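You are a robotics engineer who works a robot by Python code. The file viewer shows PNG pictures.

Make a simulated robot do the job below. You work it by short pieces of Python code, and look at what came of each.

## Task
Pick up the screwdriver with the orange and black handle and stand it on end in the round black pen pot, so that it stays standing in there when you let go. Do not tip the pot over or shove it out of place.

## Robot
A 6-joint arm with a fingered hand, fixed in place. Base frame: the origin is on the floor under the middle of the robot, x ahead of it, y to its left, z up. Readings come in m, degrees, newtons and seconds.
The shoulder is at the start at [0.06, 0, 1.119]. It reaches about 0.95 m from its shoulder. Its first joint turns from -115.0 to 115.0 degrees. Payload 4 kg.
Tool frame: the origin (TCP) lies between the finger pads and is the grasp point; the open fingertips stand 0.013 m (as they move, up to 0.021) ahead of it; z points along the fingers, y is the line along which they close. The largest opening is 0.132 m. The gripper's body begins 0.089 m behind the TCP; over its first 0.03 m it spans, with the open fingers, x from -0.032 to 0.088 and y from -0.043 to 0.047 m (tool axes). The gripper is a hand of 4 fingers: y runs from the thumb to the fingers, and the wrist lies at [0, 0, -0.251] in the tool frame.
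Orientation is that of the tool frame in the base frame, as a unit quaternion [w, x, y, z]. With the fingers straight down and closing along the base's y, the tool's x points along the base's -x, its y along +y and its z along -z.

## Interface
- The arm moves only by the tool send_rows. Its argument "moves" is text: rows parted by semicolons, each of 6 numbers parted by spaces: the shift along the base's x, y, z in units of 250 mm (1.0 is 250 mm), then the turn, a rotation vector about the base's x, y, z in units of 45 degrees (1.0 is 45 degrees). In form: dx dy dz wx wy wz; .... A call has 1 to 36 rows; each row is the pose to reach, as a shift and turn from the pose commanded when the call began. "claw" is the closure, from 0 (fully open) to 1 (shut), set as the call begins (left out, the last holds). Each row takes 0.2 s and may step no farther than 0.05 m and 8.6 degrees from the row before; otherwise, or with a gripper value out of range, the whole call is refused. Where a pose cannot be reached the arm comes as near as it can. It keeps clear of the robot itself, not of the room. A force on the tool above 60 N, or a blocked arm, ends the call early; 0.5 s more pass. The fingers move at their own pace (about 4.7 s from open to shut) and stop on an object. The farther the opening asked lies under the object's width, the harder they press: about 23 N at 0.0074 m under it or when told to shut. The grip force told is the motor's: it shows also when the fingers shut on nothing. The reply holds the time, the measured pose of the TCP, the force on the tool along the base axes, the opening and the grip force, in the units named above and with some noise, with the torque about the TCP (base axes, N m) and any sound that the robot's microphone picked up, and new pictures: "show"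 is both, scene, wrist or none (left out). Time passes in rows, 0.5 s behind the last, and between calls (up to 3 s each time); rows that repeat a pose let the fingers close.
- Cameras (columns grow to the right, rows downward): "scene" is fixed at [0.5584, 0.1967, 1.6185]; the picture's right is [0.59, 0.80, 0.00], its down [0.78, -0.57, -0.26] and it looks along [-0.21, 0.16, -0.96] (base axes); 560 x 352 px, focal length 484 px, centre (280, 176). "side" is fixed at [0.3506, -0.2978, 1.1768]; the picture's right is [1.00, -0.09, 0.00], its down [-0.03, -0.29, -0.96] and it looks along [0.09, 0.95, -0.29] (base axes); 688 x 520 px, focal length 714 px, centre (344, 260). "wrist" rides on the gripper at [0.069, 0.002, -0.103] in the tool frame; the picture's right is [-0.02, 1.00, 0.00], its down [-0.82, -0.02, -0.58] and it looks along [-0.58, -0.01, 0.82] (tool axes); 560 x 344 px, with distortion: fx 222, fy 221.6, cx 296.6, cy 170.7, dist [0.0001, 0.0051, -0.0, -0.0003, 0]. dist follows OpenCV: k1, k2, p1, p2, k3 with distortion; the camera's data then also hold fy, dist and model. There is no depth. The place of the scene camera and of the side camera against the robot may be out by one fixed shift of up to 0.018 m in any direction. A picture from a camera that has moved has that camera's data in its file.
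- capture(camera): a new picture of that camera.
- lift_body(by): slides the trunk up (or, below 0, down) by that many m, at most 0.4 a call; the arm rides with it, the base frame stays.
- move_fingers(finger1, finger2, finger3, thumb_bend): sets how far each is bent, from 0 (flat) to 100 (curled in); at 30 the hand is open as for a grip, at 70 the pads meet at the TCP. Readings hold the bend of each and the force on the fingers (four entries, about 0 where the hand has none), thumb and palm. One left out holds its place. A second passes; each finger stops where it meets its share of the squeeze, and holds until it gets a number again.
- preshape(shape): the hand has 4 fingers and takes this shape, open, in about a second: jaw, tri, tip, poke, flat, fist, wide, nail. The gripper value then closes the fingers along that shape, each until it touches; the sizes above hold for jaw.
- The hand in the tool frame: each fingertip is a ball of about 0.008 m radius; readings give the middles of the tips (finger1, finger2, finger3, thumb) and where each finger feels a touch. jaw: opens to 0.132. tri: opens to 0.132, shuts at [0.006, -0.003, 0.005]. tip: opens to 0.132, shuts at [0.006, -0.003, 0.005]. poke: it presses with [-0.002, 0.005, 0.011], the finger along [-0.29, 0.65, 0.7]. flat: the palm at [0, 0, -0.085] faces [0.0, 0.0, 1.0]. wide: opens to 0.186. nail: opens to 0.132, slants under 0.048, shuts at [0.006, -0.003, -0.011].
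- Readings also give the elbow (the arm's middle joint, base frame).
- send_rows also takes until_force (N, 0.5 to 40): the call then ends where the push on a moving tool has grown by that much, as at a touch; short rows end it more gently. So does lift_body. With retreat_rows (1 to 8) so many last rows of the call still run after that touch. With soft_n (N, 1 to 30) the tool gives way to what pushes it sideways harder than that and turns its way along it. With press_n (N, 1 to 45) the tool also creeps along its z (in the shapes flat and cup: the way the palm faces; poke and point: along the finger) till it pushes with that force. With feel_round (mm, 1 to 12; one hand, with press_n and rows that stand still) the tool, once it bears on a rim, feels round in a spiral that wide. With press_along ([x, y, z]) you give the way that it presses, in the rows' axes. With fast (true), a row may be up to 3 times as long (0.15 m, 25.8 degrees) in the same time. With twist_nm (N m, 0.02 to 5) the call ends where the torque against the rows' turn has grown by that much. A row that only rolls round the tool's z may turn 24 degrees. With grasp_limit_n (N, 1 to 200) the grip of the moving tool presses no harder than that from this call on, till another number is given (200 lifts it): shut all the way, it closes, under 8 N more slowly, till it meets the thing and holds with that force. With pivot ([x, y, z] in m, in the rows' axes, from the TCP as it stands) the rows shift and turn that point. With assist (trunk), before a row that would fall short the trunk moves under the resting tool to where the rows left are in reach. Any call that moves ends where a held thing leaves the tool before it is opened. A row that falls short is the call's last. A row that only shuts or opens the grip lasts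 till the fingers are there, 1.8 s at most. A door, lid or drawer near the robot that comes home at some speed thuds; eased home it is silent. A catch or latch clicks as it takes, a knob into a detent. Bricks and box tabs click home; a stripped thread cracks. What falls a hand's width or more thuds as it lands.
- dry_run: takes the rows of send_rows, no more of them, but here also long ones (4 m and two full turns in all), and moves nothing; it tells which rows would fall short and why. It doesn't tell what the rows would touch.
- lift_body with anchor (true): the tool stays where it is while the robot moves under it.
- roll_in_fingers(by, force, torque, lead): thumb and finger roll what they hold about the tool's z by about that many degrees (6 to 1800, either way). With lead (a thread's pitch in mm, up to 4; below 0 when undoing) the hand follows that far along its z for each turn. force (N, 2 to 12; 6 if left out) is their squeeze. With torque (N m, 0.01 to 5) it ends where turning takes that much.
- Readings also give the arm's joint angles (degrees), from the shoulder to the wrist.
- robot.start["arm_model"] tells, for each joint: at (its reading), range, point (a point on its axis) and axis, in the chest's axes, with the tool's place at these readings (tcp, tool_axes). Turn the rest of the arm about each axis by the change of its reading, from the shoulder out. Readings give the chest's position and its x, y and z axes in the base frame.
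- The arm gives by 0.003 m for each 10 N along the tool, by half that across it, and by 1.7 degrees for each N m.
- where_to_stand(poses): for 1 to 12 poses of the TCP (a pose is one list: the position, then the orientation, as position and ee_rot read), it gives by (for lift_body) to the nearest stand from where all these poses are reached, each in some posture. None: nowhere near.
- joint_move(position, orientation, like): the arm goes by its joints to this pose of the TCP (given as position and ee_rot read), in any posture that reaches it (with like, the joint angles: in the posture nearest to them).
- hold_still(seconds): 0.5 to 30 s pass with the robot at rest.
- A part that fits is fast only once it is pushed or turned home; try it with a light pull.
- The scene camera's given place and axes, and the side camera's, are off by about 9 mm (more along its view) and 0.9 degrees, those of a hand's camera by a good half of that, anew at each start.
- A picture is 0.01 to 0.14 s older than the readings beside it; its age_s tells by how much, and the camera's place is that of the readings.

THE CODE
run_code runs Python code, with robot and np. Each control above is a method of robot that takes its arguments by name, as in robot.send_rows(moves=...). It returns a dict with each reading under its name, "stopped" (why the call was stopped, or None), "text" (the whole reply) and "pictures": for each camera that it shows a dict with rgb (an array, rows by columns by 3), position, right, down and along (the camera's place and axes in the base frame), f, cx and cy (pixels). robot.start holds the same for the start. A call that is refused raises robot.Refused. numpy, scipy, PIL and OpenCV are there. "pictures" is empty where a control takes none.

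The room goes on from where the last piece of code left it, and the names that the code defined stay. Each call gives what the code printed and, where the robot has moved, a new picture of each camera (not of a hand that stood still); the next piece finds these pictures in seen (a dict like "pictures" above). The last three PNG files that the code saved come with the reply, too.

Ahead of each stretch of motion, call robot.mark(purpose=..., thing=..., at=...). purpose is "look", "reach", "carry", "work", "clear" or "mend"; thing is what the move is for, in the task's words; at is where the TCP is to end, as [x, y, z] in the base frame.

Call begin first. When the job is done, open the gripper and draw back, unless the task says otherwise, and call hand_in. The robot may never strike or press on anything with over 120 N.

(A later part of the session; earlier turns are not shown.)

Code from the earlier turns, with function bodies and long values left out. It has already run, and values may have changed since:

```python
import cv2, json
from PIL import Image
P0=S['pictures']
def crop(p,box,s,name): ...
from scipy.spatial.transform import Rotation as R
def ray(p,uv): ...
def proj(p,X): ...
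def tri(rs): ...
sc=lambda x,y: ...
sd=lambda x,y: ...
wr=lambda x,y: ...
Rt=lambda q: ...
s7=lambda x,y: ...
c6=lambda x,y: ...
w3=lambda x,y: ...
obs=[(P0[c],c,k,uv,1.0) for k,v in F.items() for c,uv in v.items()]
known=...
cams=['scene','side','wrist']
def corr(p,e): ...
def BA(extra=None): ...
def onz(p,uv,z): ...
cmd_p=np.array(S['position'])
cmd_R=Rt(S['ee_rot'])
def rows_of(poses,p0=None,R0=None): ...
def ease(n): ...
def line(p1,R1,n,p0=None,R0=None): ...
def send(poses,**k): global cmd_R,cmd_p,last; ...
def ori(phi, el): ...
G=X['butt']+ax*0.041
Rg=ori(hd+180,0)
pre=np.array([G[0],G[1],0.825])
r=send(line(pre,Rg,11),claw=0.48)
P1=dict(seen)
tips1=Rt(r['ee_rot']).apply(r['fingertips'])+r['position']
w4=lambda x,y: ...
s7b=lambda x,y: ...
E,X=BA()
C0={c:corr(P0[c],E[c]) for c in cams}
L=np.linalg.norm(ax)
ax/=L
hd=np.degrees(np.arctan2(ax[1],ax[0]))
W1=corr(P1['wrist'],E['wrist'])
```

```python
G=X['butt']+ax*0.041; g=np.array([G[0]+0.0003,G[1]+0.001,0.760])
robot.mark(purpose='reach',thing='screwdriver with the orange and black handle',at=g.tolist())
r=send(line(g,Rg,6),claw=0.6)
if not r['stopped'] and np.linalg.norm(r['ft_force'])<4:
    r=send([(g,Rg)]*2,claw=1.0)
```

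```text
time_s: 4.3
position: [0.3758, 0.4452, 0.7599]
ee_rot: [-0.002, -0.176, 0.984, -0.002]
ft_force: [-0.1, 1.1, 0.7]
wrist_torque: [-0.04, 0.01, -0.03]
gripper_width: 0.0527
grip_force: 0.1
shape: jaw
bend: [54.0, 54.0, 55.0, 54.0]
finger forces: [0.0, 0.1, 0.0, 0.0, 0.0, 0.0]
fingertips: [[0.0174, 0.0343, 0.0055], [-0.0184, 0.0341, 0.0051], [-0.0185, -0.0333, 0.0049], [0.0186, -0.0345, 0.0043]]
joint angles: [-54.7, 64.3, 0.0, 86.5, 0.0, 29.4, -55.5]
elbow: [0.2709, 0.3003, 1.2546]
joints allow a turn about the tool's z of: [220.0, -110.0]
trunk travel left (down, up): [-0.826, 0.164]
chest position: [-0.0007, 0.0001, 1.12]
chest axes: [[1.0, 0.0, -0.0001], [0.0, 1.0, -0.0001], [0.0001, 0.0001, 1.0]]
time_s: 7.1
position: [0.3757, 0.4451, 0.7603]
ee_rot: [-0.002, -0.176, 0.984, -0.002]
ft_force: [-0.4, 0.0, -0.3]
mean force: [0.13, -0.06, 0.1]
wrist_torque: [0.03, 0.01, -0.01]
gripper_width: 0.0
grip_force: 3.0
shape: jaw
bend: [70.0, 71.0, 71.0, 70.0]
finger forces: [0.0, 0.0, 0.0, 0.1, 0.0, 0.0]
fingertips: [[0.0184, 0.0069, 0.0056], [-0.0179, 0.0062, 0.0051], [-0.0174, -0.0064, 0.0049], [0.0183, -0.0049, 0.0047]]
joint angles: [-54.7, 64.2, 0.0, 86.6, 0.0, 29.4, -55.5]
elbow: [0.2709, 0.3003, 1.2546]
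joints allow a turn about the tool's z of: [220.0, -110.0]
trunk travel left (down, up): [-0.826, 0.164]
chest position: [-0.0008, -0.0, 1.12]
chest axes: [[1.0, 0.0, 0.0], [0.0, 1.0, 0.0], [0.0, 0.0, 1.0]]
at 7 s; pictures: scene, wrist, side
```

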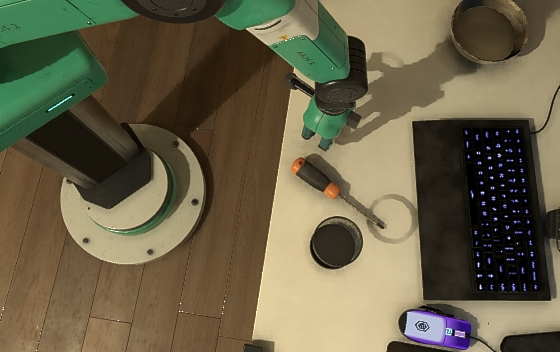

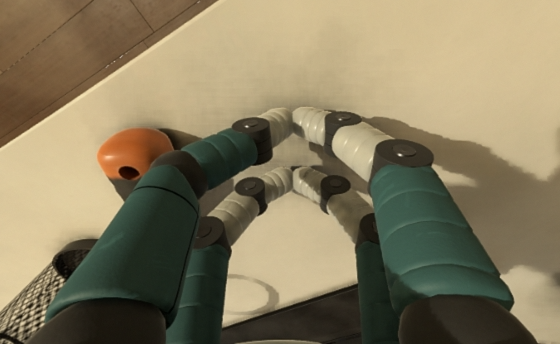

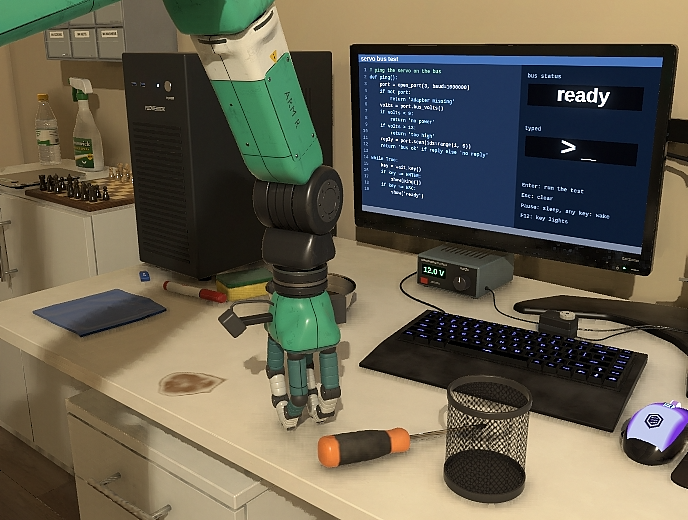

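```python
P2=dict(seen)
c=robot.capture(camera='scene'); print(c['text'])
Pc=c['pictures']['scene']
def orange(p):
    h=cv2.cvtColor(np.asarray(p['rgb']).astype(np.uint8),cv2.COLOR_RGB2HSV)
    m=((h[...,0]<15)&(h[...,1]>150)&(h[...,2]>140)).astype(np.uint8)
    n,l,st,ce=cv2.connectedComponentsWithStats(m)
    return [(int(st[i,4]),ce[i]+.5) for i in range(1,n) if st[i,4]>25]
print(orange(P0['scene']),orange(P2['scene']),orange(Pc),sep='\n')
crop(Pc,(280,90,440,290),6,'a.png')
crop(P2['side'],(250,360,550,520),4,'b.png')
crop(P2['wrist'],(0,0,560,344),3,'c.png')
```

```text
taken
[(91, array([307.478 , 121.9505])), (137, array([343.865 , 144.5511]))]
[(82, array([295.8049, 166.0244])), (136, array([331.9632, 191.5588]))]
[(84, array([295.8214, 166.0714])), (135, array([331.9148, 191.5667]))]
at 7 s; pictures: a.png, b.png, c.png
```

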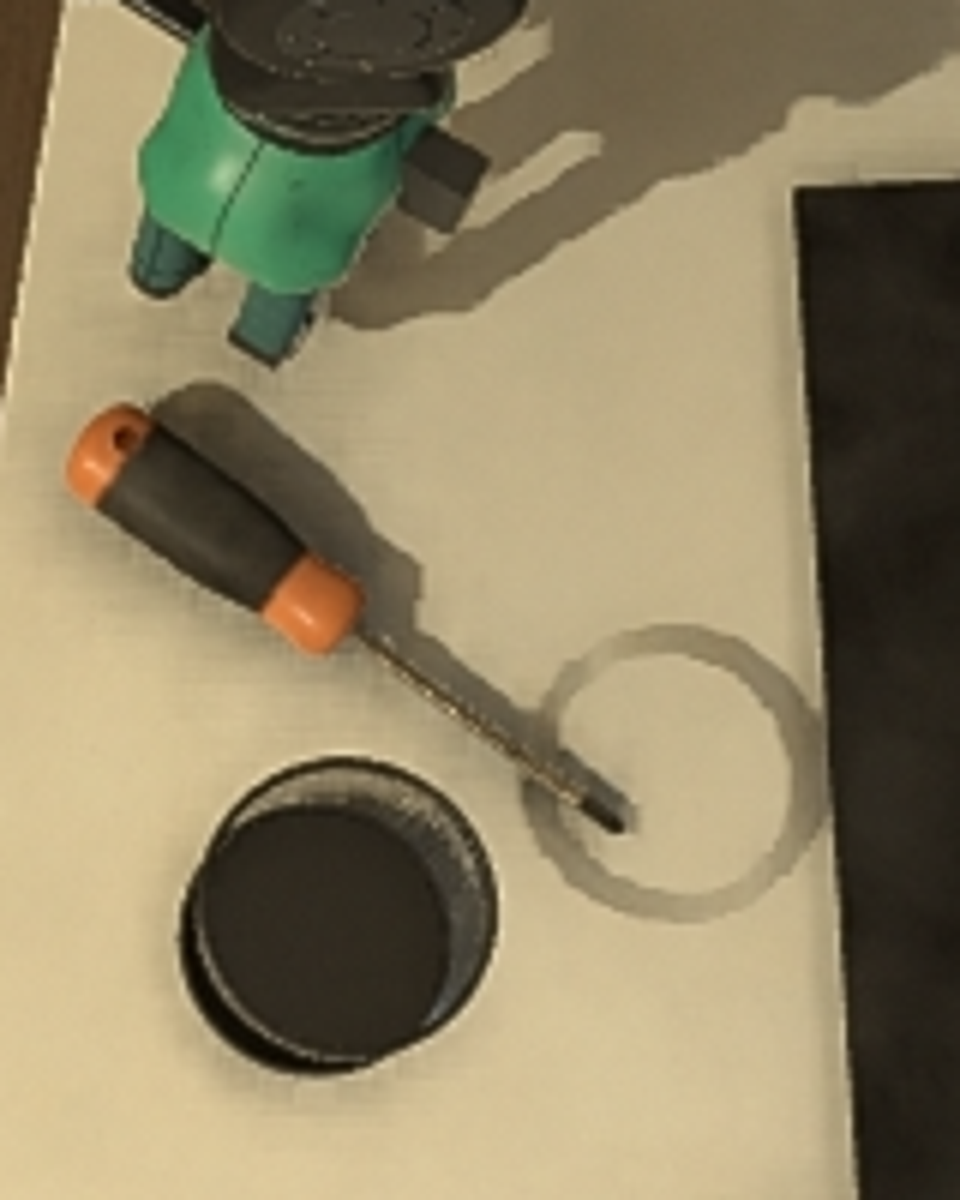

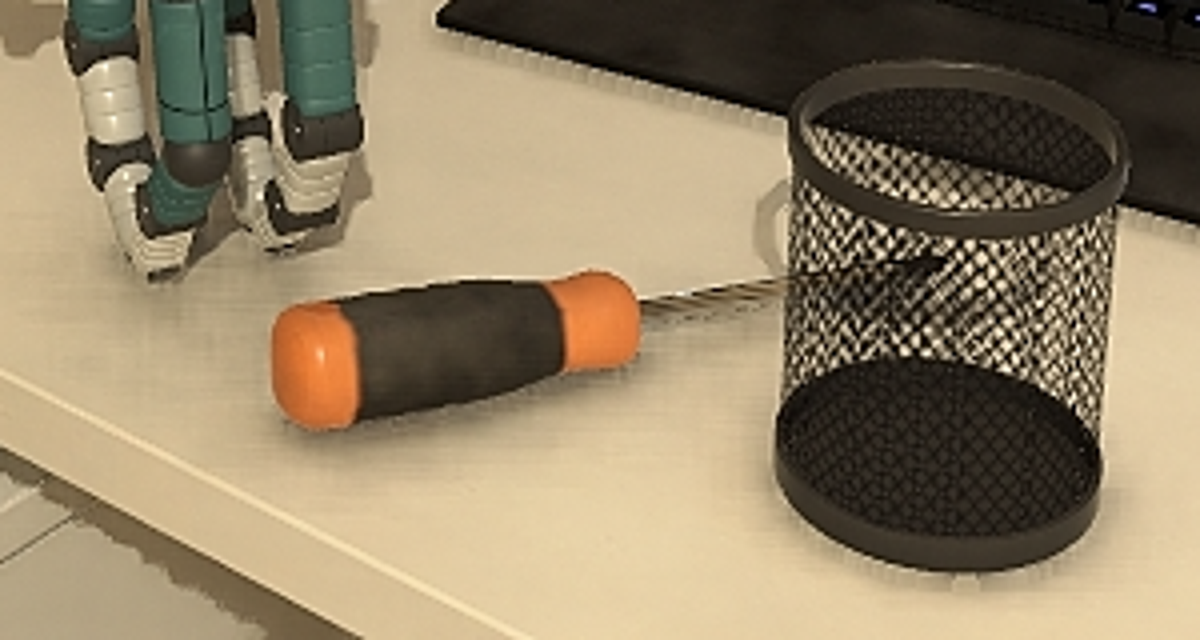

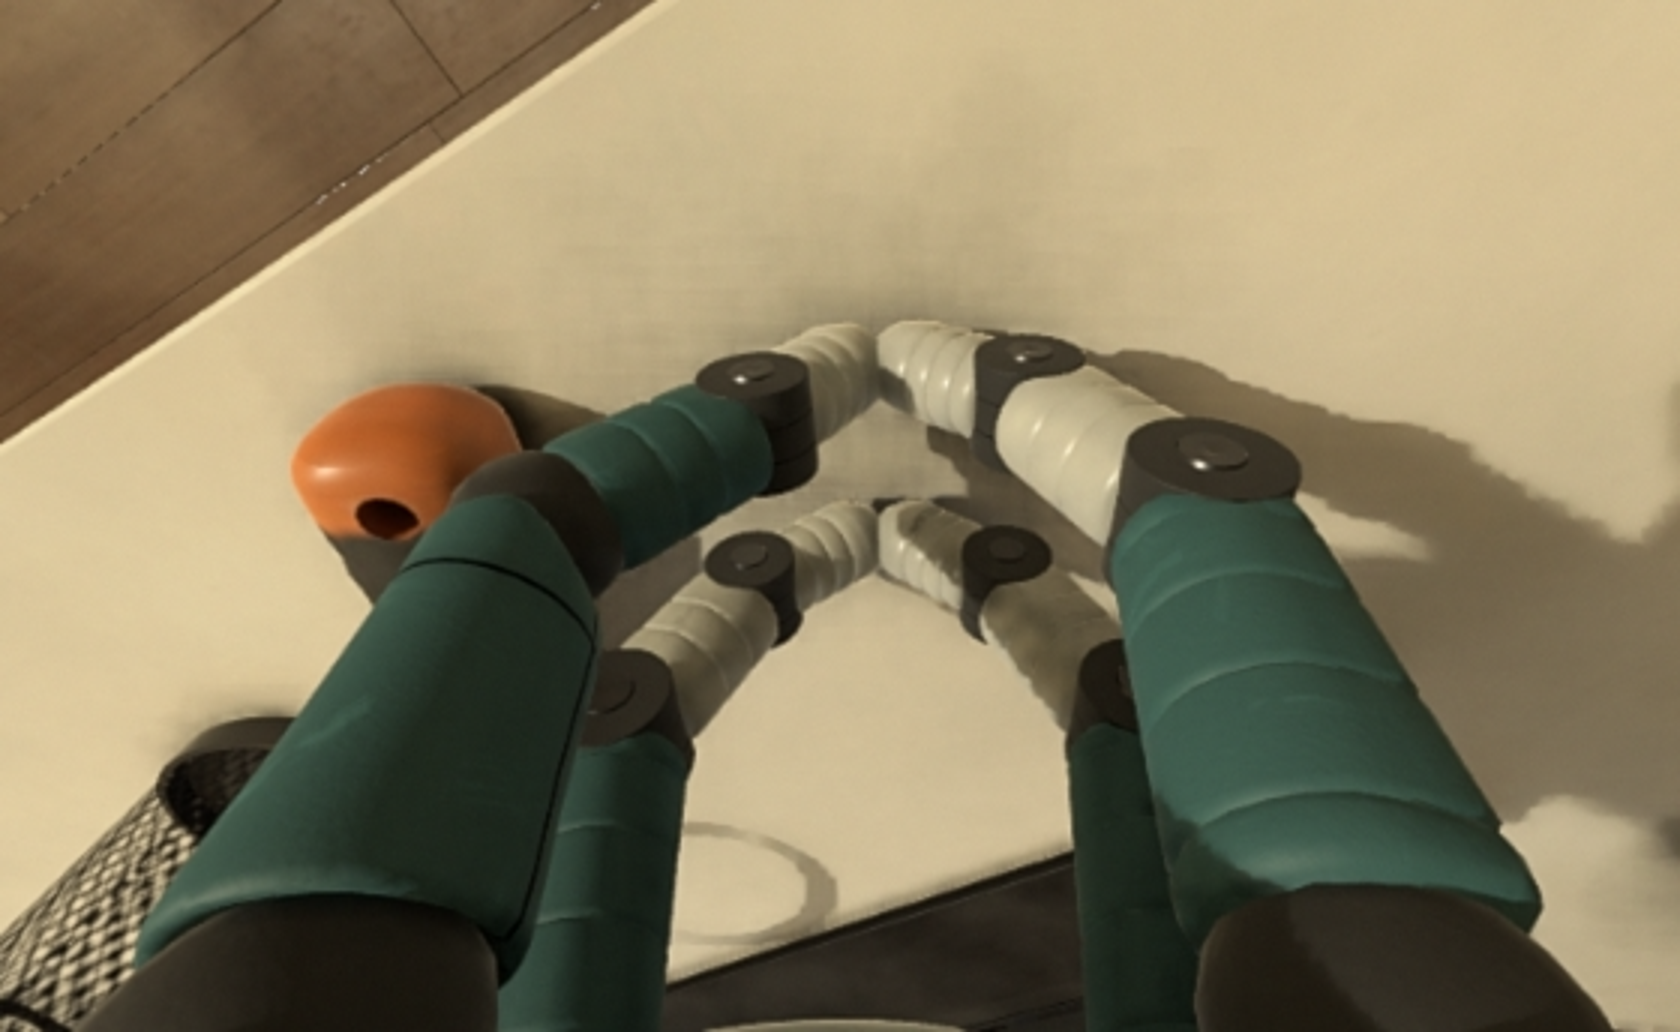

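```python
N={'tip':dict(scene=sc(623,829),side=sd(948,261)),'junc':dict(scene=sc(352,629),side=sd(634,309)),'butt':dict(scene=sc(83,439),side=sd(287,370))}
X2={}
for k,v in N.items():
    a,e=tri([ray(C0[c],uv) for c,uv in v.items()]); b=onz(C0['scene'],v['scene'],X[k][2]); X2[k]=(a+b)/2; print(k,a,e,b)
ax2=X2['tip']-X2['butt'];print(np.linalg.norm(ax2));ax2/=np.linalg.norm(ax2);hd2=np.degrees(np.arctan2(ax2[1],ax2[0]));print(hd2)
G=X2['butt']+ax2*0.041;print(G,X['rim']-G)
print(proj(corr(P2['wrist'],E['wrist']),X2['butt'])*3)
```

```text
tip [0.5846 0.4199 0.7472] [np.float64(0.00021069815371567636), np.float64(0.00021069815371576697)] [0.5844 0.4199 0.7476]
junc [0.488  0.391  0.7545] [np.float64(0.000500635596110002), np.float64(0.0005006355961102304)] [0.4875 0.3913 0.7541]
butt [0.3916 0.3607 0.76  ] [np.float64(0.0001872213349779059), np.float64(0.00018722133497788395)] [0.3912 0.361  0.7591]
0.20229459018778398
16.99939492741817
[0.4306 0.3728 0.7571] [ 0.1242 -0.0487  0.0805]
[385.29   417.9534]
at 7 s; pictures: none, as the robot has not moved
```

```python
g=np.array([G[0]+0.0003,G[1]+0.001,0.760]); Rg=ori(hd2+180,0)
def ss(t): t=np.clip(t,0,1); return t*t*(3-2*t)
n=14; poses=[]; w=(Rg*cmd_R.inv()).as_rotvec()
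for t in np.arange(1,n+1)/n:
    s=ss((t-0.15)/0.6)
    h=0.052*(ss(t/0.36) if t<0.55 else ss((1-t)/0.45))
    poses.append((cmd_p+(g-cmd_p)*s+[0,0,h],R.from_rotvec(w*s)*cmd_R))
for p,_ in poses: print(p)
robot.mark(purpose='mend',thing='screwdriver with the orange and black handle',at=g.tolist())
r=send(poses,claw=0.55)
```

```text
[0.3748 0.4458 0.7653]
[0.3748 0.4458 0.7781]
[0.3765 0.4435 0.7933]
[0.3821 0.4364 0.8063]
[0.3902 0.426  0.812 ]
[0.3998 0.4136 0.812 ]
[0.4098 0.4009 0.812 ]
[0.4189 0.3891 0.8117]
[0.4261 0.3799 0.8063]
[0.4303 0.3746 0.7963]
[0.4309 0.3738 0.7841]
[0.4309 0.3738 0.7724]
[0.4309 0.3738 0.7635]
[0.4309 0.3738 0.76  ]
time_s: 10.3
position: [0.4312, 0.3737, 0.7602]
ee_rot: [-0.001, -0.146, 0.989, 0.001]
ft_force: [-0.8, -0.5, -0.8]
wrist_torque: [0.04, -0.04, -0.01]
gripper_width: 0.0598
grip_force: 0.0
shape: jaw
bend: [52.0, 52.0, 52.0, 52.0]
finger forces: [0.0, 0.0, 0.0, 0.0, 0.0, 0.0]
fingertips: [[0.0182, 0.0371, 0.006], [-0.0178, 0.0375, 0.0046], [-0.0181, -0.0383, 0.005], [0.018, -0.0383, 0.004]]
joint angles: [-45.1, 62.6, 0.0, 91.7, 0.6, 25.6, -62.2]
elbow: [0.3176, 0.2579, 1.2701]
joints allow a turn about the tool's z of: [230.0, -110.0]
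trunk travel left (down, up): [-0.826, 0.164]
chest position: [-0.0008, 0.0001, 1.12]
chest axes: [[1.0, 0.0, 0.0], [0.0, 1.0, -0.0001], [0.0, 0.0001, 1.0]]
at 10 s; pictures: scene, wrist, side
```

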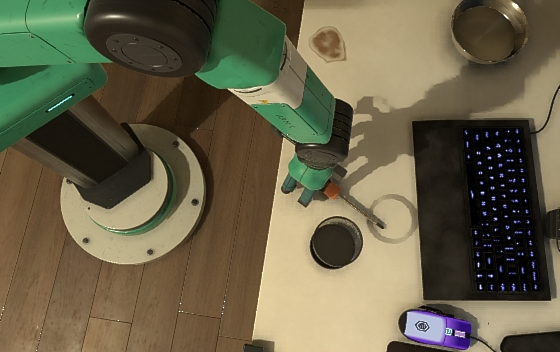

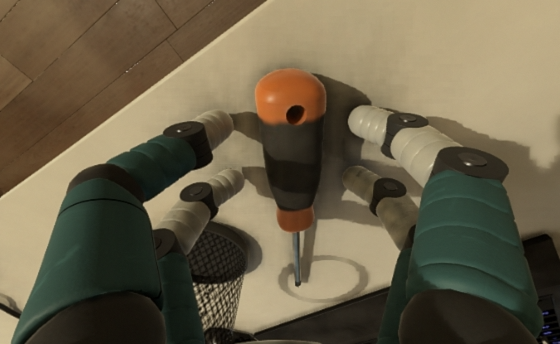

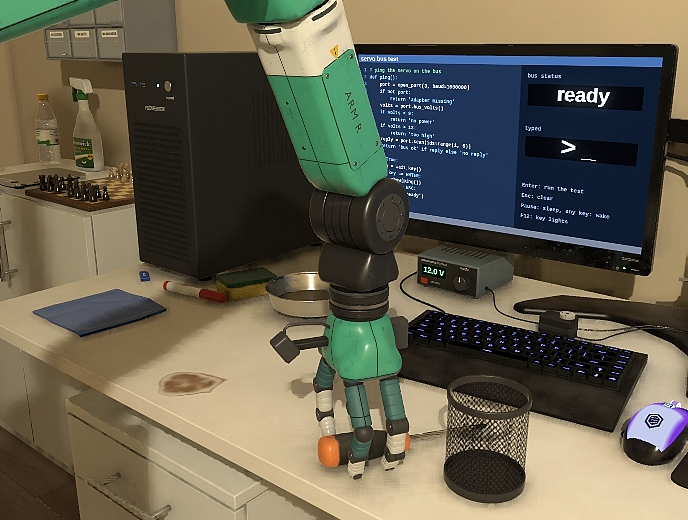

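```python
P3=dict(seen)
robot.mark(purpose='reach',thing='screwdriver with the orange and black handle',at=g.tolist())
r=send([(g,Rg)],claw=1.0)
```

```text
time_s: 12.0
position: [0.4311, 0.3736, 0.7602]
ee_rot: [-0.001, -0.146, 0.989, 0.001]
ft_force: [0.0, 0.2, 0.2]
mean force: [-0.18, -0.11, 0.36]
wrist_torque: [-0.03, 0.03, 0.0]
gripper_width: 0.0278
grip_force: 22.8
shape: jaw
bend: [63.0, 63.0, 63.0, 61.0]
finger forces: [19.6, 18.3, 18.0, 0.0, 19.9, 0.1]
fingertips: [[0.0179, 0.0204, 0.0042], [-0.0182, 0.0195, 0.0043], [-0.0183, -0.0199, 0.0053], [0.0175, -0.0206, 0.0049]]
touch: [[0.0182, 0.0166, 0.004], [-0.0179, 0.0151, 0.0039], [-0.0181, -0.0156, 0.005], [0.0189, -0.0173, 0.0062]]
joint angles: [-45.1, 62.6, 0.0, 91.8, 0.6, 25.6, -62.3]
elbow: [0.3176, 0.2579, 1.2701]
joints allow a turn about the tool's z of: [230.0, -110.0]
trunk travel left (down, up): [-0.826, 0.164]
chest position: [-0.0007, 0.0001, 1.12]
chest axes: [[1.0, 0.0, -0.0001], [0.0, 1.0, -0.0001], [0.0001, 0.0001, 1.0]]
at 12 s; pictures: scene, wrist, side
```

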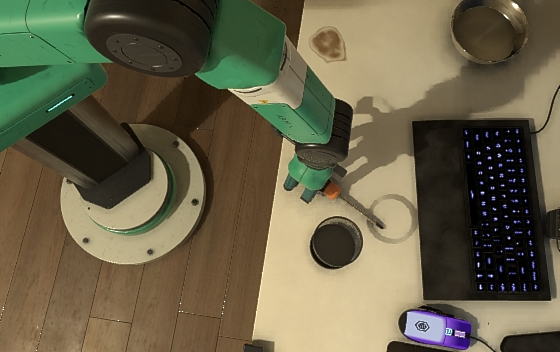

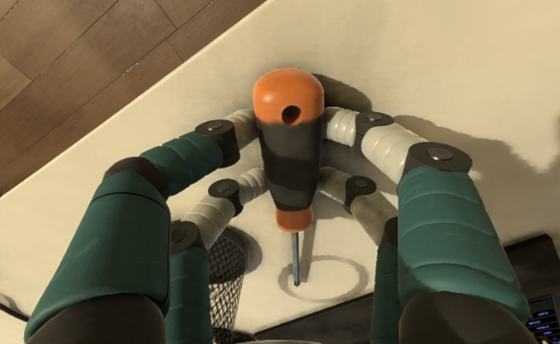

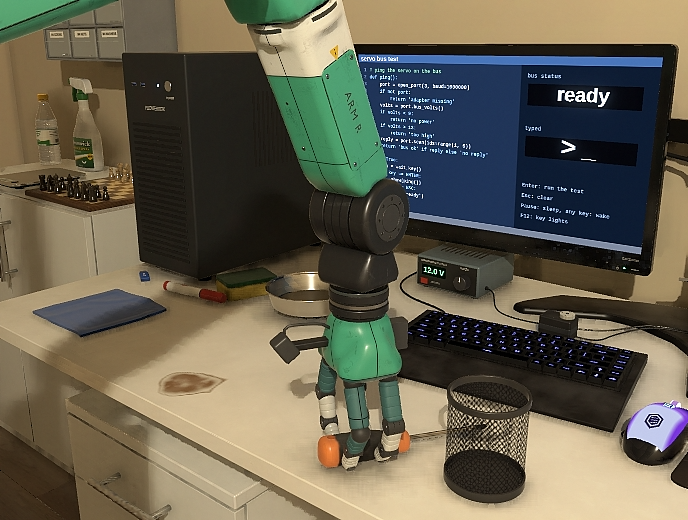

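```python
P4=dict(seen); r4=r
Rm=Rt(r['ee_rot']);pm=np.array(r['position'])
tip_t=Rm.inv().apply(X2['tip']-pm); butt_t=Rm.inv().apply(X2['butt']-pm); print(tip_t,butt_t)
pot=X['rim'][:2].copy(); phi=125; uh=np.array([np.cos(np.radians(phi)),np.sin(np.radians(phi)),0])
Rh=ori(phi,65); tip_h=np.r_[pot,0.862]-0.006*uh; ph=tip_h-Rh.apply(tip_t); print(ph)
n=22; poses=[]; w=(Rh*cmd_R.inv()).as_rotvec(); print(np.degrees(np.linalg.norm(w)))
tip0=cmd_p+cmd_R.apply(tip_t)
for t in np.arange(1,n+1)/n:
    s=ss((t-0.17)/0.83); Q=R.from_rotvec(w*s)*cmd_R
    p=cmd_p+(ph-cmd_p)*s
    tz=tip0[2]+(tip_h[2]+0.012-tip0[2])*ss(t/0.6)-0.012*ss((t-0.55)/0.45)
    p[2]=tz-Q.apply(tip_t)[2]
    poses.append((p,Q))
    pts=p+Q.apply(np.linspace(tip_t,butt_t,30))
    d=np.hypot(np.maximum(np.linalg.norm(pts[:,:2]-pot,axis=1)-0.041,0),np.maximum(pts[:,2]-0.839,0)).min()
    print(p,pts[0],round(d,3))
print(robot.dry_run(moves=rows_of(poses))['text'])
```

```text
[-0.1603 -0.      0.0125] [ 0.0417 -0.0007  0.0007]
[0.5259 0.3654 1.0126]
93.94949499192613
[0.4309 0.3738 0.7621] [0.5841 0.4206 0.7495] 0.043
[0.4309 0.3738 0.7678] [0.5841 0.4206 0.7553] 0.043
[0.4309 0.3738 0.7766] [0.5841 0.4206 0.7641] 0.043
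[0.4309 0.3738 0.7879] [0.5842 0.4205 0.7753] 0.042
[0.4322 0.3737 0.8028] [0.5859 0.4183 0.7882] 0.041
[0.4349 0.3735 0.8213] [0.5894 0.4133 0.8021] 0.037
[0.4389 0.3731 0.8425] [0.594  0.4061 0.8165] 0.031
[0.444  0.3727 0.8655] [0.599  0.397  0.8306] 0.024
[0.45   0.3721 0.8893] [0.6035 0.3866 0.8437] 0.024
[0.4567 0.3715 0.9129] [0.6068 0.3755 0.8553] 0.03
[0.464  0.3709 0.9351] [0.6083 0.3642 0.8646] 0.036
[0.4716 0.3702 0.9547] [0.6079 0.3535 0.8711] 0.038
[0.4794 0.3695 0.9702] [0.6053 0.3437 0.8736] 0.037
[0.4872 0.3688 0.9816] [0.6008 0.3354 0.8728] 0.034
[0.4947 0.3682 0.9911] [0.5948 0.3289 0.8715] 0.033
[0.5019 0.3675 0.9986] [0.5878 0.3241 0.8699] 0.031
[0.5084 0.367  1.0043] [0.5805 0.3211 0.8681] 0.029
[0.5142 0.3665 1.0082] [0.5735 0.3194 0.8663] 0.027
[0.519  0.366  1.0106] [0.5673 0.3188 0.8646] 0.026
[0.5227 0.3657 1.0118] [0.5624 0.3189 0.8633] 0.024
[0.5251 0.3655 1.0124] [0.5593 0.3191 0.8623] 0.023
[0.5259 0.3654 1.0126] [0.5582 0.3192 0.862 ] 0.023
every row is in reach
fingertips at the last pose, as now bent (base frame): [[0.536, 0.385, 1.027], [0.544, 0.373, 0.994], [0.511, 0.351, 0.994], [0.502, 0.363, 1.027]]
at 12 s; pictures: scene, wrist, side
```

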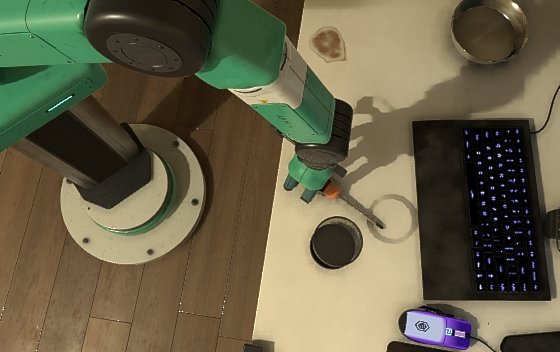

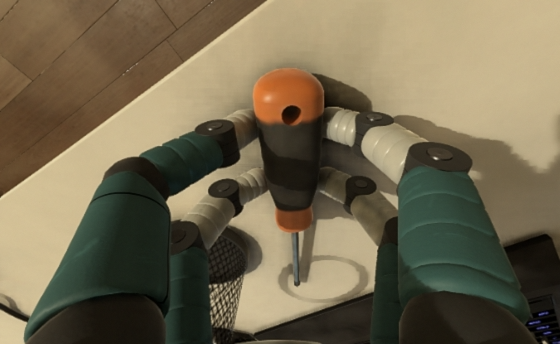

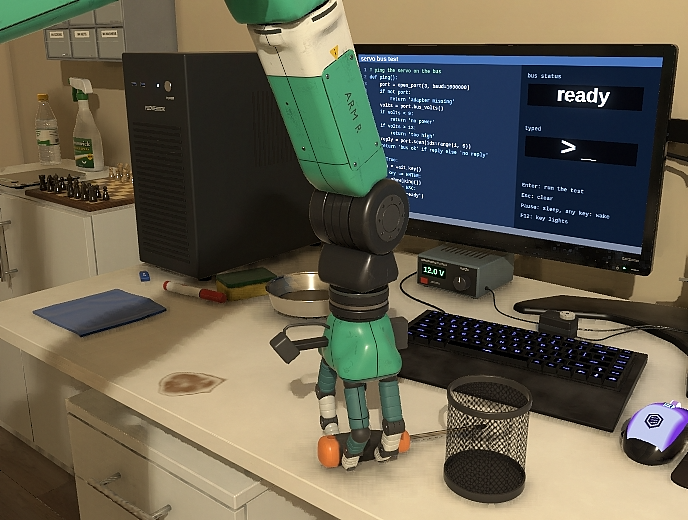

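```python
poses=[]
for t in np.arange(1,n+1)/n:
    s=ss((t-0.17)/0.83); Q=R.from_rotvec(w*s)*cmd_R
    p=cmd_p+(ph-cmd_p)*s
    tz=tip0[2]+(tip_h[2]+0.015-tip0[2])*ss(t/0.5)-0.015*ss((t-0.55)/0.45)
    p[2]=tz-Q.apply(tip_t)[2]
    poses.append((p,Q))
robot.mark(purpose='carry',thing='screwdriver to the round black pen pot',at=ph.tolist())
r=send(poses)
```

```text
time_s: 16.7
position: [0.5256, 0.365, 1.0119]
ee_rot: [-0.477, 0.389, 0.748, 0.247]
ft_force: [-0.6, 0.2, -1.0]
wrist_torque: [0.05, 0.03, 0.0]
gripper_width: 0.0276
grip_force: 22.8
shape: jaw
bend: [63.0, 64.0, 63.0, 61.0]
finger forces: [21.0, 19.3, 19.3, 0.1, 21.0, 0.0]
fingertips: [[0.0179, 0.0204, 0.0042], [-0.0176, 0.0182, 0.004], [-0.0183, -0.0199, 0.0053], [0.0191, -0.0214, 0.0048]]
touch: [[0.0179, 0.0147, 0.0045], [-0.0185, 0.015, 0.0039], [-0.0183, -0.017, 0.0051], [0.0201, -0.0173, 0.0044]]
joint angles: [-16.7, 61.8, 0.0, 65.4, 59.3, 88.3, -40.8]
elbow: [0.4057, 0.1028, 1.2706]
joints allow a turn about the tool's z of: [210.0, -130.0]
trunk travel left (down, up): [-0.826, 0.164]
chest position: [-0.0007, 0.0001, 1.12]
chest axes: [[1.0, 0.0, -0.0001], [0.0, 1.0, -0.0001], [0.0001, 0.0001, 1.0]]
at 17 s; pictures: scene, wrist, side
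```

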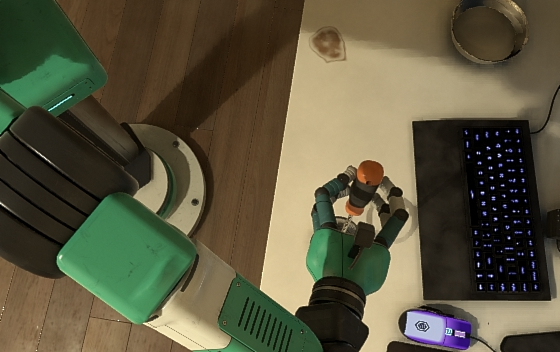

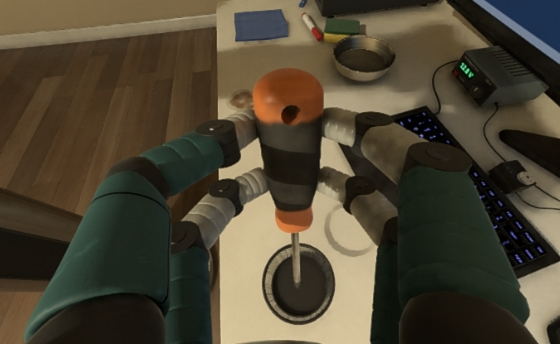

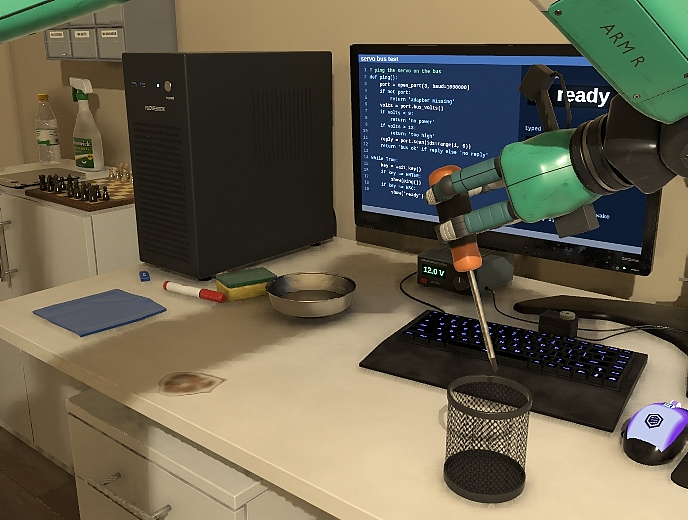

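```python
from PIL import ImageDraw
P5=dict(seen); r5=r
def overlay(P,r,c,box,s,name,rad=(0.0365,0.040)):
    p=corr(P[c],E[c]); Rm=Rt(r['ee_rot']);pm=np.array(r['position'])
    a=(255*(np.asarray(p['rgb'])/255.)**0.6).astype(np.uint8)
    im=Image.fromarray(a).crop(box); im=im.resize((im.width*s,im.height*s),Image.BICUBIC); d=ImageDraw.Draw(im)
    def dot(Y,col):
        u=(proj(p,Y)-box[:2])*s; d.ellipse([u[0]-2,u[1]-2,u[0]+2,u[1]+2],fill=col)
    for th in np.radians(np.arange(0,360,20)):
        for q in rad: dot(X['rim']+q*np.array([np.cos(th),np.sin(th),0]),'lime')
        dot(X['bot']+rad[0]*np.array([np.cos(th),np.sin(th),0]),'cyan')
    for Y in np.linspace(tip_t,butt_t,5): dot(pm+Rm.apply(Y),'red')
    im.save(name)
overlay(P5,r,'wrist',(245,200,355,335),8,'a.png')
overlay(P5,r,'side',(420,230,560,510),4,'b.png')
```

```text
at 17 s; pictures: a.png, b.png
```

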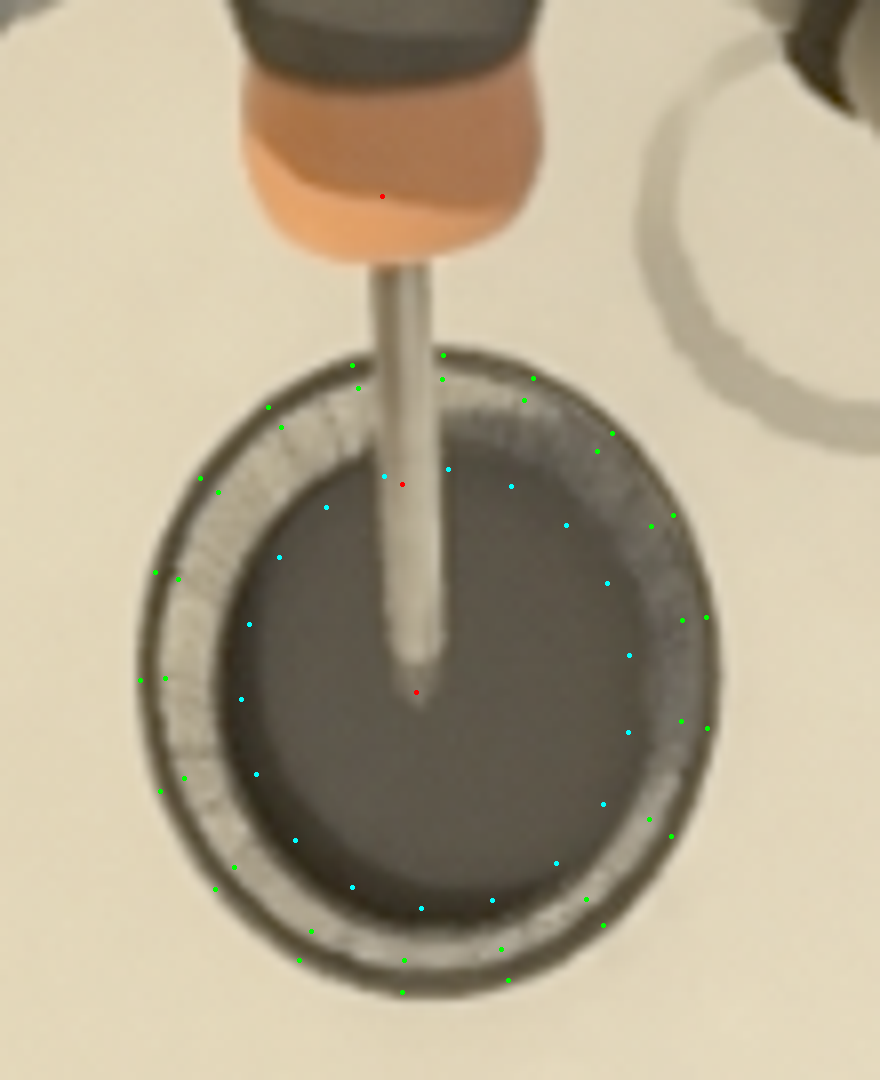

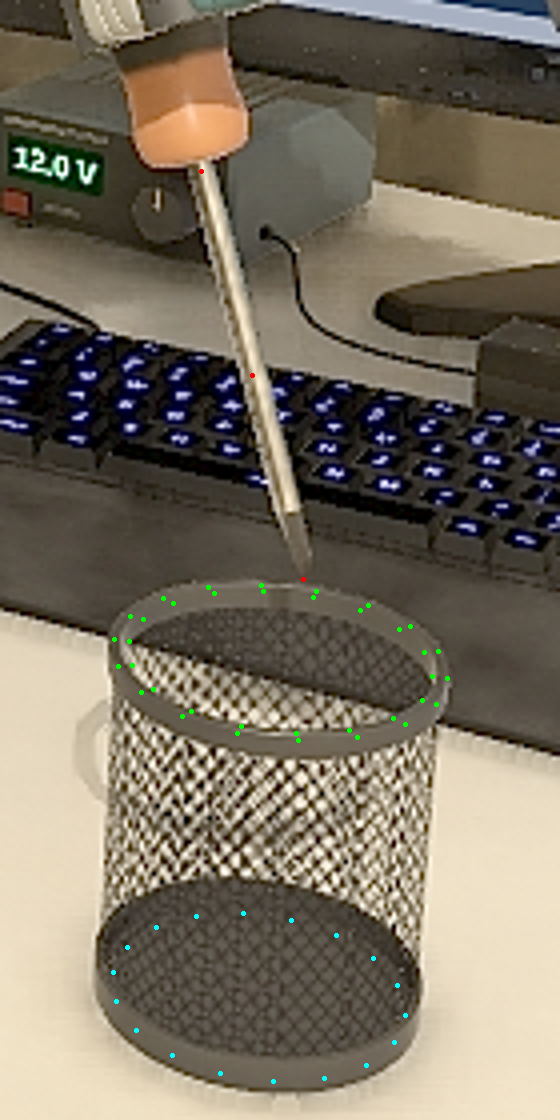

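```python
Rf=ori(phi,59.7); tip_f=np.r_[pot+[0.0005,0.0005],0.750]-0.029*uh; pf=tip_f-Rf.apply(tip_t); print(pf)
robot.mark(purpose='carry',thing='screwdriver into the round black pen pot',at=(pf-[0,0,0.006]).tolist())
r=send(line(pf,Rf,10),show='side')
def potdiff(p):
    a=cv2.cvtColor(np.asarray(p['rgb']).astype(np.uint8),cv2.COLOR_RGB2GRAY); b=cv2.cvtColor(np.asarray(P0['side']['rgb']).astype(np.uint8),cv2.COLOR_RGB2GRAY)
    m=cv2.matchTemplate(a[440:520,400:570],b[470:508,436:534],cv2.TM_CCOEFF_NORMED); _,v,_,l=cv2.minMaxLoc(m); return l[0]-36,l[1]-30,v
d=potdiff(r['pictures']['side']);print(d)
if not r['stopped'] and np.linalg.norm(r['ft_force'])<2.5 and abs(d[0])+abs(d[1])<=1:
    r=send([(pf-[0,0,0.0012*i],Rf) for i in range(1,9)],until_force=1.5)
print(np.array(r['position'])+Rt(r['ee_rot']).apply(tip_t))
```

```text
[0.5317 0.3583 0.8947]
Traceback (most recent call last):
  File "code16", line 4, in <module>
    r=send(line(pf,Rf,10),show='side')
  File "code4", line 16, in send
    r=robot.send_rows(moves=rows_of(poses),**k); last=r
Refused: show must be both, scene, wrist or none
at 17 s; pictures: none, as the robot has not moved
```

```python
robot.mark(purpose='carry',thing='screwdriver into the round black pen pot',at=(pf-[0,0,0.006]).tolist())
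def potdiff(p):
    a=cv2.cvtColor(np.asarray(p['rgb']).astype(np.uint8),cv2.COLOR_RGB2GRAY); b=cv2.cvtColor(np.asarray(P0['side']['rgb']).astype(np.uint8),cv2.COLOR_RGB2GRAY)
    m=cv2.matchTemplate(a[440:520,400:570],b[470:508,436:534],cv2.TM_CCOEFF_NORMED); _,v,_,l=cv2.minMaxLoc(m); return l[0]-36,l[1]-30,v
r=send(line(pf,Rf,10))
d=potdiff(robot.capture(camera='side')['pictures']['side']);print(d)
if not r['stopped'] and np.linalg.norm(r['ft_force'])<2.5 and abs(d[0])+abs(d[1])<=1:
    r=send([(pf-[0,0,0.0012*i],Rf) for i in range(1,9)],until_force=1.5)
print(np.array(r['position'])+Rt(r['ee_rot']).apply(tip_t))
```

```text
time_s: 19.1
position: [0.5319, 0.3562, 0.8939]
ee_rot: [-0.442, 0.4, 0.769, 0.23]
ft_force: [0.1, 0.2, -1.4]
wrist_torque: [0.03, 0.0, 0.02]
gripper_width: 0.0278
grip_force: 22.6
shape: jaw
bend: [63.0, 64.0, 63.0, 61.0]
finger forces: [21.8, 19.3, 18.8, 0.0, 21.9, 0.0]
fingertips: [[0.0179, 0.0204, 0.0042], [-0.0177, 0.0195, 0.0044], [-0.0183, -0.0199, 0.0053], [0.0191, -0.0214, 0.0048]]
touch: [[0.018, 0.0167, 0.0036], [-0.0188, 0.0154, 0.0037], [-0.0186, -0.0156, 0.0048], [0.019, -0.0172, 0.0047]]
joint angles: [-16.7, 71.9, 0.0, 62.4, 56.1, 80.9, -46.6]
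elbow: [0.4301, 0.1103, 1.2049]
joints allow a turn about the tool's z of: [210.0, -120.0]
trunk travel left (down, up): [-0.826, 0.164]
chest position: [-0.0007, -0.0, 1.12]
chest axes: [[1.0, 0.0, -0.0001], [0.0, 1.0, 0.0], [0.0001, 0.0, 1.0]]
(0, 0, 0.9984936714172363)
time_s: 20.9
position: [0.5302, 0.3571, 0.8889]
ee_rot: [-0.441, 0.399, 0.771, 0.229]
ft_force: [0.3, 0.0, -0.2]
wrist_torque: [0.0, -0.01, -0.03]
gripper_width: 0.0278
grip_force: 22.4
shape: jaw
bend: [63.0, 64.0, 63.0, 61.0]
finger forces: [21.9, 19.3, 19.5, 0.0, 21.8, 0.0]
fingertips: [[0.0179, 0.0204, 0.0042], [-0.0177, 0.0195, 0.0044], [-0.0183, -0.0199, 0.0053], [0.0191, -0.0214, 0.0048]]
touch: [[0.0172, 0.0155, 0.004], [-0.018, 0.0153, 0.005], [-0.0187, -0.016, 0.0047], [0.0189, -0.0176, 0.0046]]
joint angles: [-16.9, 72.5, 0.0, 62.3, 56.1, 80.5, -47.0]
elbow: [0.4228, 0.1119, 1.2001]
joints allow a turn about the tool's z of: [220.0, -120.0]
trunk travel left (down, up): [-0.826, 0.164]
chest position: [-0.0008, -0.0, 1.12]
chest axes: [[1.0, 0.0, 0.0], [0.0, 1.0, 0.0], [0.0, 0.0, 1.0]]
stopped in row 7: the force on the tool changed by as much as was asked; the commanded pose now lies on the row's line, as far along as the tool got
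[0.5709 0.2997 0.7444]
at 21 s; pictures: scene, wrist, side
```

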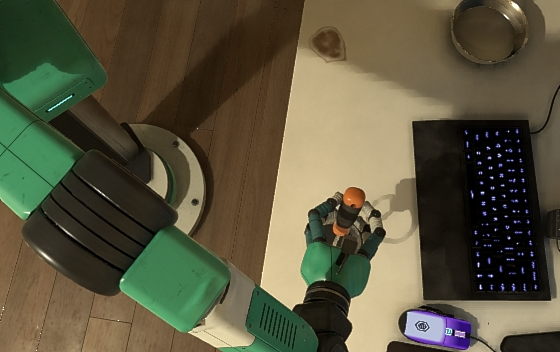

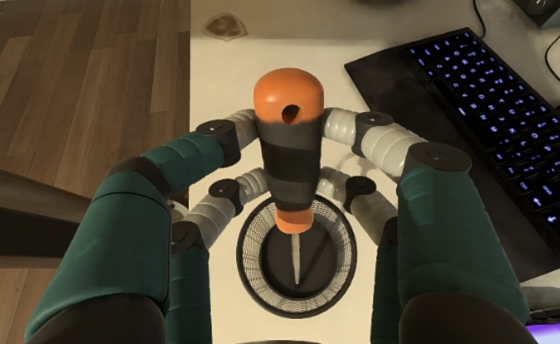

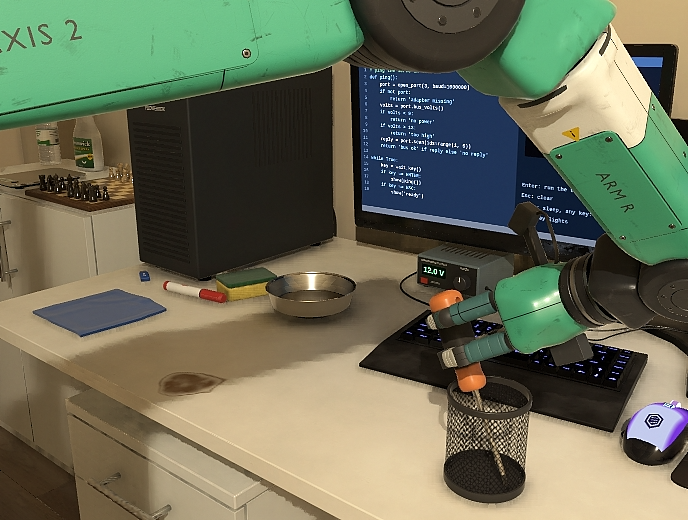

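```python
P6=dict(seen); r6=r
overlay(P6,r,'wrist',(225,170,370,335),7,'a.png',(0.038,0.041))
overlay(P6,r,'side',(410,280,560,510),5,'b.png',(0.038,0.041))
Rm=Rt(r['ee_rot']);pm=np.array(r['position']);T=pm+Rm.apply(tip_t);B=pm+Rm.apply(butt_t);a=(B-T)/np.linalg.norm(B-T)
rp=np.r_[pot+.0005,0.8385]+0.038*uh
print(np.degrees(np.arccos(a[2])),np.linalg.norm(np.cross(rp-T,a)),(rp-T)@a,potdiff(P6['side']))
```

```text
27.084742824656843 0.017281405673929807 0.11449171909091226 (0, 0, 0.9942790269851685)
at 21 s; pictures: a.png, b.png
```

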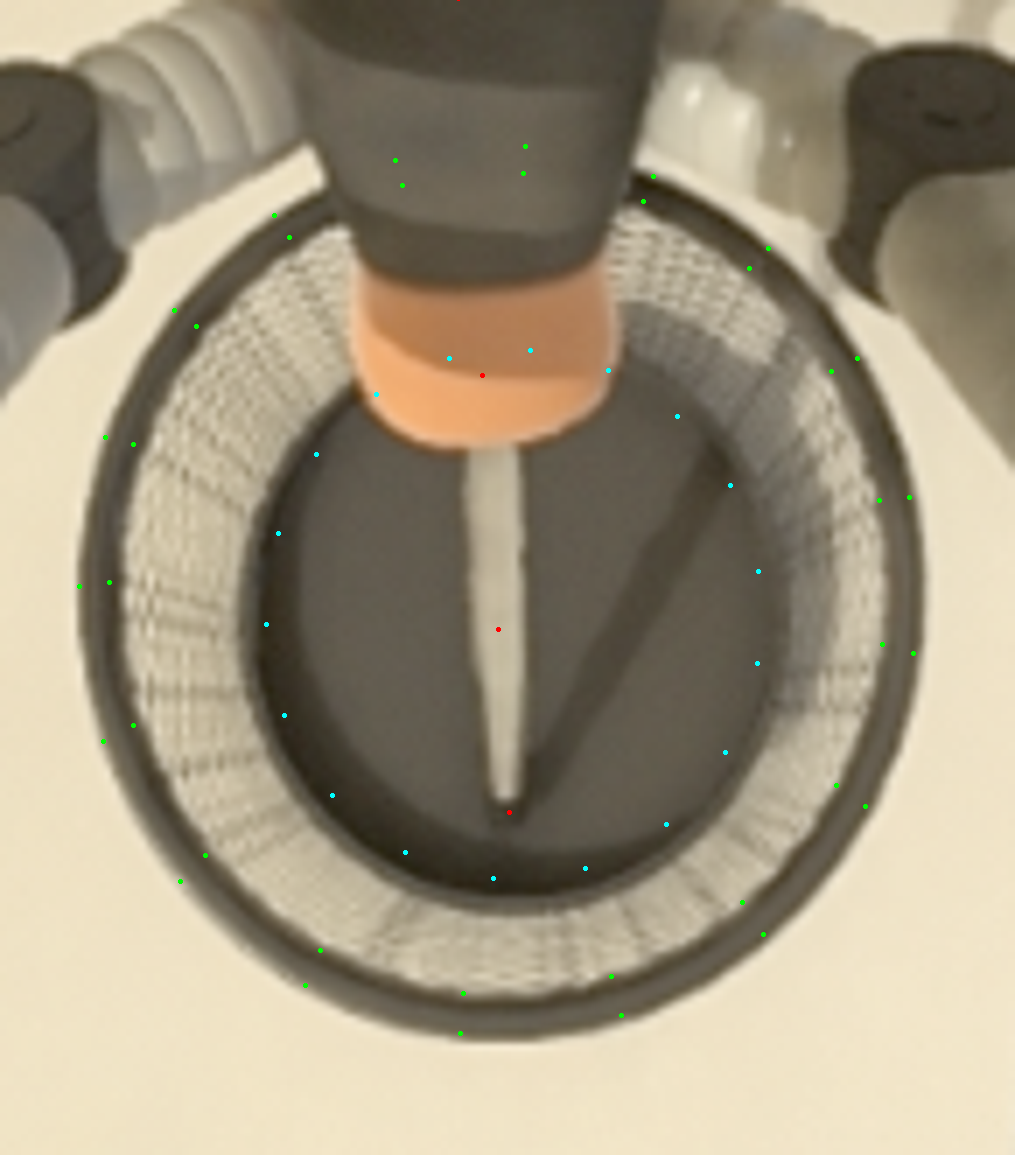

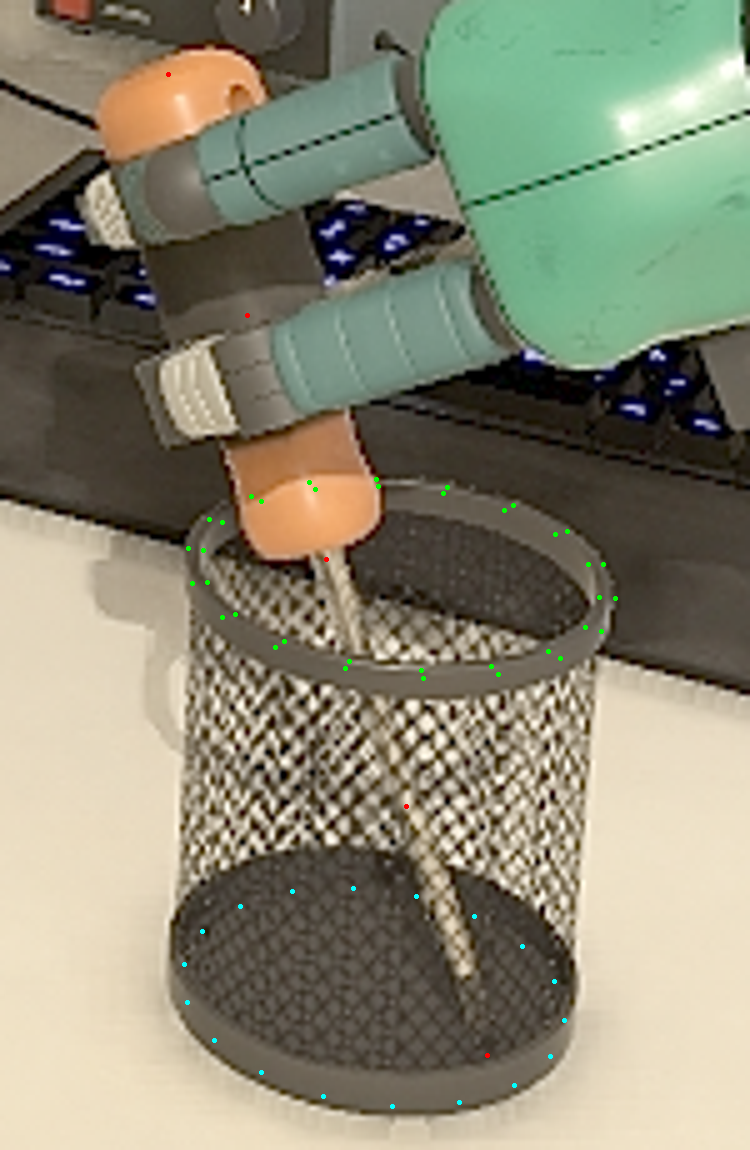

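```python
cmd_R=Rf; T=cmd_p+Rf.apply(tip_t)
poses=[(T-ori(phi,e).apply(tip_t),ori(phi,e)) for e in (59.2,58.6,58.3)]
robot.mark(purpose='carry',thing='screwdriver against the rim of the pen pot',at=poses[-1][0].tolist())
r=send(poses)
robot.mark(purpose='clear',thing='screwdriver in the pen pot',at=cmd_p.tolist())
r=send([(cmd_p,cmd_R)],claw=0.52)
```

```text
time_s: 21.8
position: [0.5281, 0.3606, 0.8883]
ee_rot: [-0.432, 0.402, 0.776, 0.223]
ft_force: [0.0, 0.7, 0.6]
wrist_torque: [-0.06, 0.02, 0.02]
gripper_width: 0.0277
grip_force: 22.8
shape: jaw
bend: [63.0, 64.0, 63.0, 61.0]
finger forces: [22.0, 19.3, 19.6, 0.1, 21.7, 0.0]
fingertips: [[0.0179, 0.0204, 0.0042], [-0.0177, 0.0195, 0.0044], [-0.0183, -0.0199, 0.0053], [0.0191, -0.0214, 0.0048]]
touch: [[0.0185, 0.0162, 0.0035], [-0.018, 0.0151, 0.0044], [-0.0182, -0.0161, 0.0046], [0.0194, -0.0167, 0.0041]]
joint angles: [-17.4, 71.9, 0.0, 63.1, 55.6, 79.3, -46.7]
elbow: [0.427, 0.1146, 1.2038]
joints allow a turn about the tool's z of: [220.0, -120.0]
trunk travel left (down, up): [-0.826, 0.164]
chest position: [-0.001, 0.0001, 1.12]
chest axes: [[1.0, 0.0, 0.0002], [0.0, 1.0, -0.0002], [-0.0002, 0.0002, 1.0]]
time_s: 22.9
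position: [0.5279, 0.3597, 0.8869]
ee_rot: [-0.434, 0.402, 0.774, 0.225]
ft_force: [-0.7, 0.6, 0.0]
mean force: [0.33, 0.04, 0.26]
wrist_torque: [0.02, 0.0, 0.0]
gripper_width: 0.0632
grip_force: 0.1
shape: jaw
bend: [51.0, 51.0, 51.0, 51.0]
finger forces: [0.0, 0.0, 0.0, 0.0, 0.0, 0.0]
fingertips: [[0.0179, 0.0393, 0.0045], [-0.018, 0.0388, 0.0049], [-0.018, -0.0382, 0.0048], [0.0181, -0.0396, 0.0046]]
joint angles: [-17.4, 72.0, 0.0, 63.0, 55.6, 79.3, -46.7]
elbow: [0.4264, 0.1128, 1.2011]
joints allow a turn about the tool's z of: [220.0, -120.0]
trunk travel left (down, up): [-0.826, 0.164]
chest position: [-0.0008, -0.0, 1.12]
chest axes: [[1.0, 0.0, 0.0], [0.0, 1.0, 0.0], [0.0, 0.0, 1.0]]
at 23 s; pictures: scene, wrist, side
```

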